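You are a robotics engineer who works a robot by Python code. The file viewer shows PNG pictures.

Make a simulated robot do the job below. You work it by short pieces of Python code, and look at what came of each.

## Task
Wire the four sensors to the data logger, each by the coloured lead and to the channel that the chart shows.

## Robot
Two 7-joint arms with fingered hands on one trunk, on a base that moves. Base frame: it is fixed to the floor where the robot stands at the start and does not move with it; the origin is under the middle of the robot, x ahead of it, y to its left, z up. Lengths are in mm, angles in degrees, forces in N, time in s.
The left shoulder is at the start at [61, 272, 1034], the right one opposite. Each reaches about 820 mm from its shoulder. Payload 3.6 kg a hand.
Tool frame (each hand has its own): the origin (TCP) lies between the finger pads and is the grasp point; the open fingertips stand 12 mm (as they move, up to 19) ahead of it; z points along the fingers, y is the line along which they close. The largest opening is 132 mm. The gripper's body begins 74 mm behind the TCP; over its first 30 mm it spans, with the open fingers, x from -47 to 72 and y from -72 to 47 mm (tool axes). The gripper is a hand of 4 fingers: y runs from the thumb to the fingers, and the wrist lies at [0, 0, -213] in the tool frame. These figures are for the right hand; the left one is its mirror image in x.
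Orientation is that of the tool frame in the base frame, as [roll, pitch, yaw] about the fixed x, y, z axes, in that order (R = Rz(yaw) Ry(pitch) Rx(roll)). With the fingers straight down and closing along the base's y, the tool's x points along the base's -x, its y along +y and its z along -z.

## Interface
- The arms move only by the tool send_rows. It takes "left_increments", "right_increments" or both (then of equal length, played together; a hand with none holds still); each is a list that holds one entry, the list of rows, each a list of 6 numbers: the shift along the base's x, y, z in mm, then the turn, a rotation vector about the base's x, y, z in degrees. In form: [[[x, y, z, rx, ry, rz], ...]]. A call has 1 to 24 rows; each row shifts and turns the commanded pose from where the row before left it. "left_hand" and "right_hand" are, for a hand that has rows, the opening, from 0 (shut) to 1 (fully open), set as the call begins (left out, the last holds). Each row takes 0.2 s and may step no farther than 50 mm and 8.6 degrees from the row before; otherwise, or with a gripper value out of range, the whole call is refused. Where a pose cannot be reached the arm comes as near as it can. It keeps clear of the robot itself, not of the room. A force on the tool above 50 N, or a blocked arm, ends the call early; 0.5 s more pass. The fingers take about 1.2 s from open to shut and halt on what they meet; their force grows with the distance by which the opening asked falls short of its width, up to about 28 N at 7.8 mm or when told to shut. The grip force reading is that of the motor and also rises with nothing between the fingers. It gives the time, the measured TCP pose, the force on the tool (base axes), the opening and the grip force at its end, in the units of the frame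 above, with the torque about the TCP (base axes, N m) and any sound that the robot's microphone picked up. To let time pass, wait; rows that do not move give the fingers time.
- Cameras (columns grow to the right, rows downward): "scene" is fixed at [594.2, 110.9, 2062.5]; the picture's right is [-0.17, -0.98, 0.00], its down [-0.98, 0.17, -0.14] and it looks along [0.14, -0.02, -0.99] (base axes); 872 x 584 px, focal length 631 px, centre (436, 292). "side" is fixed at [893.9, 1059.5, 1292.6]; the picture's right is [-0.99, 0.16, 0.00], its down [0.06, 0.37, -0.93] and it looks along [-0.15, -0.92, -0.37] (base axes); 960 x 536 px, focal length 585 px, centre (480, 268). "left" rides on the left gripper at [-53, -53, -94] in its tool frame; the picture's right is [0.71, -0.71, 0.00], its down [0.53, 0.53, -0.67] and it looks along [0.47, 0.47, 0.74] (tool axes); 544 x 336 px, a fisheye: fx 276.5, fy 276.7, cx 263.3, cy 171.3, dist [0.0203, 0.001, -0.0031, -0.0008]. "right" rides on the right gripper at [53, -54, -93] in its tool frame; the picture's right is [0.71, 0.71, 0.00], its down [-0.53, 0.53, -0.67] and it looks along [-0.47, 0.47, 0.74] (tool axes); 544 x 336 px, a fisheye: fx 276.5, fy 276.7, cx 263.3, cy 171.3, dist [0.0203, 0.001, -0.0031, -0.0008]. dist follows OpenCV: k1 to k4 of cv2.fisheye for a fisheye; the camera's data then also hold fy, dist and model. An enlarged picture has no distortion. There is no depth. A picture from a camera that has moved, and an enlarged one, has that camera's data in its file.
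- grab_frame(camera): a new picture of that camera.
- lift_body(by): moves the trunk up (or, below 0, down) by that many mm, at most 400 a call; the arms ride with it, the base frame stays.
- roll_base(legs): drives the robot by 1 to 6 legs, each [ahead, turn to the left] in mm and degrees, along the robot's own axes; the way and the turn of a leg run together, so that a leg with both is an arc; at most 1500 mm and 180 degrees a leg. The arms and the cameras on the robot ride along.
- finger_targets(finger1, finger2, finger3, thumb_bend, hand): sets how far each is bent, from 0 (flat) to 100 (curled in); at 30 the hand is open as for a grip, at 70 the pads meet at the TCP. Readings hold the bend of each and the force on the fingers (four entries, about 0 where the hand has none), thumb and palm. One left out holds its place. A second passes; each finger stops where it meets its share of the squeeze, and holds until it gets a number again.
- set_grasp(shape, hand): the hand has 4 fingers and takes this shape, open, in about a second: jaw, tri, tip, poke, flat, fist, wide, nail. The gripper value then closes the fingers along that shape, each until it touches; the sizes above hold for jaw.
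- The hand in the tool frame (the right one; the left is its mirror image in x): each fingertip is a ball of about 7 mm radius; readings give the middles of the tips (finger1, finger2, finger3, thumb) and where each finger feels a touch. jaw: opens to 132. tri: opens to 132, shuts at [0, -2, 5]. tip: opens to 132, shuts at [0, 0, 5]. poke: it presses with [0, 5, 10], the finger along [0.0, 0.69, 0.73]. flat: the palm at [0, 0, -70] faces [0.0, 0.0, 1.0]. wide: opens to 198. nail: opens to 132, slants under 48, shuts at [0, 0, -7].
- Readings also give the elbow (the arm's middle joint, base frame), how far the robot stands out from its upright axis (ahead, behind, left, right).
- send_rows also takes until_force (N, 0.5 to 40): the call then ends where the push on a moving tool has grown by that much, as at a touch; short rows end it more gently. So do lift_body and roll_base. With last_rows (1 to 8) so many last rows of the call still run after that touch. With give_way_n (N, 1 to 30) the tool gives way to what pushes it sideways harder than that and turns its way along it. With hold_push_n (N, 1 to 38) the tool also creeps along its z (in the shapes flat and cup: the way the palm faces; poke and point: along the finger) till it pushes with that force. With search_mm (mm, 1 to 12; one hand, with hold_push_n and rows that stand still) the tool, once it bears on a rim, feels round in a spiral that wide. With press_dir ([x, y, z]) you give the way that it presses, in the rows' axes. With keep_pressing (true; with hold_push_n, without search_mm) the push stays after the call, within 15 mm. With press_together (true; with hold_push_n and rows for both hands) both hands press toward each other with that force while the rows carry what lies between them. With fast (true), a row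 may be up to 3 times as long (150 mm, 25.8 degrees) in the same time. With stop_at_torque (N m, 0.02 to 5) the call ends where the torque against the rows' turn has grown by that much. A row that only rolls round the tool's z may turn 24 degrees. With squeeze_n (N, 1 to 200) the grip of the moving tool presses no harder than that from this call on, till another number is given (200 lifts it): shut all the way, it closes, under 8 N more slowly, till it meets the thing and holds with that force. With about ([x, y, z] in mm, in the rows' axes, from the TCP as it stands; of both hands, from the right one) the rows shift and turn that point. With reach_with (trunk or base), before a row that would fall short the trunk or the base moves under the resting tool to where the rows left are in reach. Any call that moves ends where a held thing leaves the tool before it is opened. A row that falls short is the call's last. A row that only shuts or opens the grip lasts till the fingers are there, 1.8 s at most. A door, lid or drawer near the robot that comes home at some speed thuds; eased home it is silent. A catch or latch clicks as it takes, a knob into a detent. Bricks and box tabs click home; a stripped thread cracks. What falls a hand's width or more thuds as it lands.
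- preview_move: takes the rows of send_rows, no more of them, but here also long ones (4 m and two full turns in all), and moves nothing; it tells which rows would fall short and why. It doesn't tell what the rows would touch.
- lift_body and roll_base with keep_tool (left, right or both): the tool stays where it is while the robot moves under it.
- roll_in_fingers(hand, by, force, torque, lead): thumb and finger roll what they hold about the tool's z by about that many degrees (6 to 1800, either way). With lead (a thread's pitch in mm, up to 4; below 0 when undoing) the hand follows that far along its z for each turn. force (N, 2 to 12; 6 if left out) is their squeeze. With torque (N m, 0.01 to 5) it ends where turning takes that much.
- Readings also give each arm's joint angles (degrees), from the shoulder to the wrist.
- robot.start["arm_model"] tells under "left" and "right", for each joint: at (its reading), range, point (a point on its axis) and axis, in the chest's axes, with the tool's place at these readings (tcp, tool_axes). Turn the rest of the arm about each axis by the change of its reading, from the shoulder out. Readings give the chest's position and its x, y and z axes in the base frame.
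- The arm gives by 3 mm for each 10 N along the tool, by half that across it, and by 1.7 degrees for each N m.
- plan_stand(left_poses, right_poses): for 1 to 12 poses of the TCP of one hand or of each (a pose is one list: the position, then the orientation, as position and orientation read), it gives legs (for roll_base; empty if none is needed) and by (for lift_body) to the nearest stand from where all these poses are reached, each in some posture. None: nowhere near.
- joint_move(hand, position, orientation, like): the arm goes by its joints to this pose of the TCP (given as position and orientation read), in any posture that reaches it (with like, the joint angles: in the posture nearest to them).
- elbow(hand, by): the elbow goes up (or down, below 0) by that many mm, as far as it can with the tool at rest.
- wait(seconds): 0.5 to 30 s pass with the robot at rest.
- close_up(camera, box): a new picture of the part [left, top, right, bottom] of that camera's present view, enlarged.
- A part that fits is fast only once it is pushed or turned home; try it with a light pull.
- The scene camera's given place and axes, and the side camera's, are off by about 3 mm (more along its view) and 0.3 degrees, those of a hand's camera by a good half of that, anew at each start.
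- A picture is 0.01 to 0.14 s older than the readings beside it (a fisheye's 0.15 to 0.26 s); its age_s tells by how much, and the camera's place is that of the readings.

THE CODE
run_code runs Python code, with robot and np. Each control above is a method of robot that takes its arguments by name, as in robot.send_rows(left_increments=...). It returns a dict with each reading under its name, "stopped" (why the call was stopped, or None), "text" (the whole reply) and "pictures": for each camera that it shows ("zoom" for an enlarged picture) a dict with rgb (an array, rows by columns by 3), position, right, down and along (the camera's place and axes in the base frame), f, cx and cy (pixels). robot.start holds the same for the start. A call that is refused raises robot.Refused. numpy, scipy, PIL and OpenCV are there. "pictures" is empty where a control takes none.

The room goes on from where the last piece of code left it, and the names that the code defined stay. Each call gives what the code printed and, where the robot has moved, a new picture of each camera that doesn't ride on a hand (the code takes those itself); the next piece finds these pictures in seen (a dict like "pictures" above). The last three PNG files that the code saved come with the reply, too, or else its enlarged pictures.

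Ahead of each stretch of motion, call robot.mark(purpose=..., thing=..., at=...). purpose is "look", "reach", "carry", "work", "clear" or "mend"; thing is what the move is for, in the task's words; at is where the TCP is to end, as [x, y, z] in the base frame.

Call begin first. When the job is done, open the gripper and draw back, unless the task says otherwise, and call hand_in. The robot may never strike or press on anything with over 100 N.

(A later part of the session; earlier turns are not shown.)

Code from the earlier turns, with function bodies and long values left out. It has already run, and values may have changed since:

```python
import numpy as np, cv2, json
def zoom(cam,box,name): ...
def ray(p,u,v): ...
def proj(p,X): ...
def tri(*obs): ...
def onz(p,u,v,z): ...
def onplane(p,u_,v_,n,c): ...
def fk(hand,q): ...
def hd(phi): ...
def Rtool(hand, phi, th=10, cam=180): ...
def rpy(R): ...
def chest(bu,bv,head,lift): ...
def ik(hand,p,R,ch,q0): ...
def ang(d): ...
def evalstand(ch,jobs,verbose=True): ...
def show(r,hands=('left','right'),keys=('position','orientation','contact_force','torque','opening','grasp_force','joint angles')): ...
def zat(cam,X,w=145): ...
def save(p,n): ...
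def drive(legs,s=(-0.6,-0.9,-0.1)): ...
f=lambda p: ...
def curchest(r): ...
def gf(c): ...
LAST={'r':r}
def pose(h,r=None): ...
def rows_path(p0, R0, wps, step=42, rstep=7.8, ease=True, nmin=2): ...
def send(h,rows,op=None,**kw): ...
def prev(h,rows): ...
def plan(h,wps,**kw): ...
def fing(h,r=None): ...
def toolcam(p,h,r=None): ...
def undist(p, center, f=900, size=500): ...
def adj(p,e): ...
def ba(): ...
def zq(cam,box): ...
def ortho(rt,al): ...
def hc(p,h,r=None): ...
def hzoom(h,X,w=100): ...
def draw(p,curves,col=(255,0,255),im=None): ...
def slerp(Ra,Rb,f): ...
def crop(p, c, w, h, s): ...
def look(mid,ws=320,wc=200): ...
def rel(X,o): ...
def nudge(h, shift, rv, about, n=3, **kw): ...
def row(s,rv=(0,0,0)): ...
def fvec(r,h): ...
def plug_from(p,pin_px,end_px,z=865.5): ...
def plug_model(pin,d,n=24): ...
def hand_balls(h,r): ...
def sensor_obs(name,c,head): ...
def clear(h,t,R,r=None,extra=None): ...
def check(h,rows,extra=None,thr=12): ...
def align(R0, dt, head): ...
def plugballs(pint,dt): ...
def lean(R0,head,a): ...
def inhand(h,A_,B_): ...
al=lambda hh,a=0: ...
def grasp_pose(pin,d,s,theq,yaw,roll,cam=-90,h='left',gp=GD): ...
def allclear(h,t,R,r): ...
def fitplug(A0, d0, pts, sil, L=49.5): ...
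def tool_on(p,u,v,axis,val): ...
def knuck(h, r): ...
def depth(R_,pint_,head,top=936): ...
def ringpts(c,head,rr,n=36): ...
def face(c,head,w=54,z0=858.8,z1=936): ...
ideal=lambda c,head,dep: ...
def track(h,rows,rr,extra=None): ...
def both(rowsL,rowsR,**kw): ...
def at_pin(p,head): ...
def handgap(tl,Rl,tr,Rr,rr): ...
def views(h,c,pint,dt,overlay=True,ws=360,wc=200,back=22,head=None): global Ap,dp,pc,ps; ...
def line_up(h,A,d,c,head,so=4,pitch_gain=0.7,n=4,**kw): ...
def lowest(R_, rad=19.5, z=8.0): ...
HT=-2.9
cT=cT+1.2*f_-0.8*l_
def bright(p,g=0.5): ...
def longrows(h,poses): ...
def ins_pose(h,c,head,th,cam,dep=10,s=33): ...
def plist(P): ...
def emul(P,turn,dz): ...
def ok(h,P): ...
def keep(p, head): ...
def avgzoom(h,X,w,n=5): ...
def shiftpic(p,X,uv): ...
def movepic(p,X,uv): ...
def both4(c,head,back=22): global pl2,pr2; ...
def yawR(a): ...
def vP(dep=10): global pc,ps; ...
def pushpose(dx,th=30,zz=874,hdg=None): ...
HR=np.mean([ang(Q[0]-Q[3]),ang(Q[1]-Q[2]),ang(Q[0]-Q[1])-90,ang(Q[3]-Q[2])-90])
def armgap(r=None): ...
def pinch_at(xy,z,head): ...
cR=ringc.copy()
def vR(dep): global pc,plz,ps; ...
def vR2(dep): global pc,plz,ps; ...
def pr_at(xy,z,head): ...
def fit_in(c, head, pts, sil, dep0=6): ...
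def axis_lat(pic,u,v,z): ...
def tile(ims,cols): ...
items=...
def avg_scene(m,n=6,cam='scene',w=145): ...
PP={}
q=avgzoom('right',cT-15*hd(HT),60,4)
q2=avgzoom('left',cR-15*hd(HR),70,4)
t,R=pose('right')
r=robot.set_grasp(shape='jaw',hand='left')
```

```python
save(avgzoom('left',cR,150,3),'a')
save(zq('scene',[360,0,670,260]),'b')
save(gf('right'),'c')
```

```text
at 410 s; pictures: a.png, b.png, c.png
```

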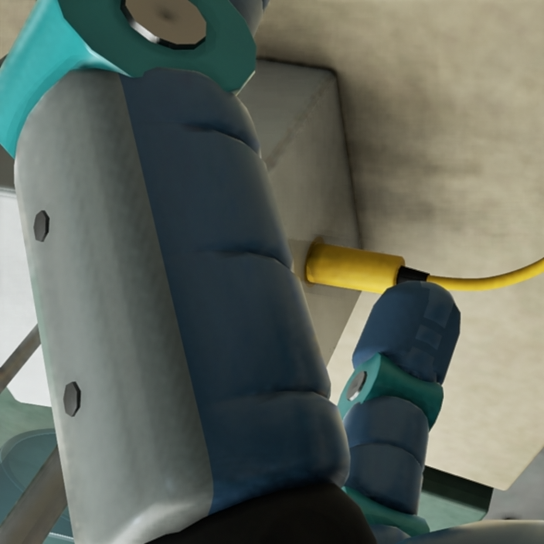

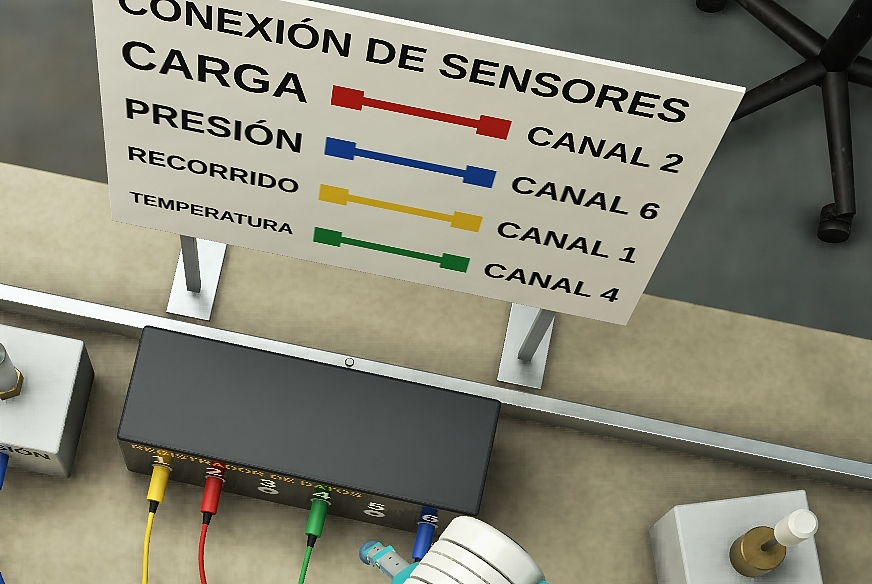

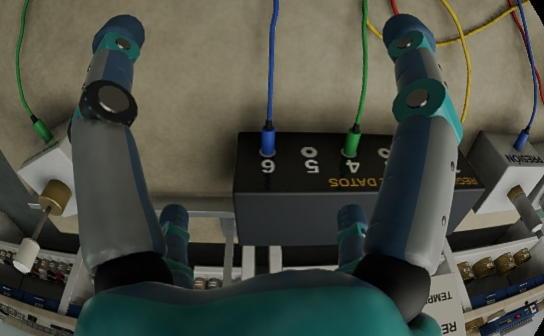

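Request:
hand_in()

```text
Handed in.
```

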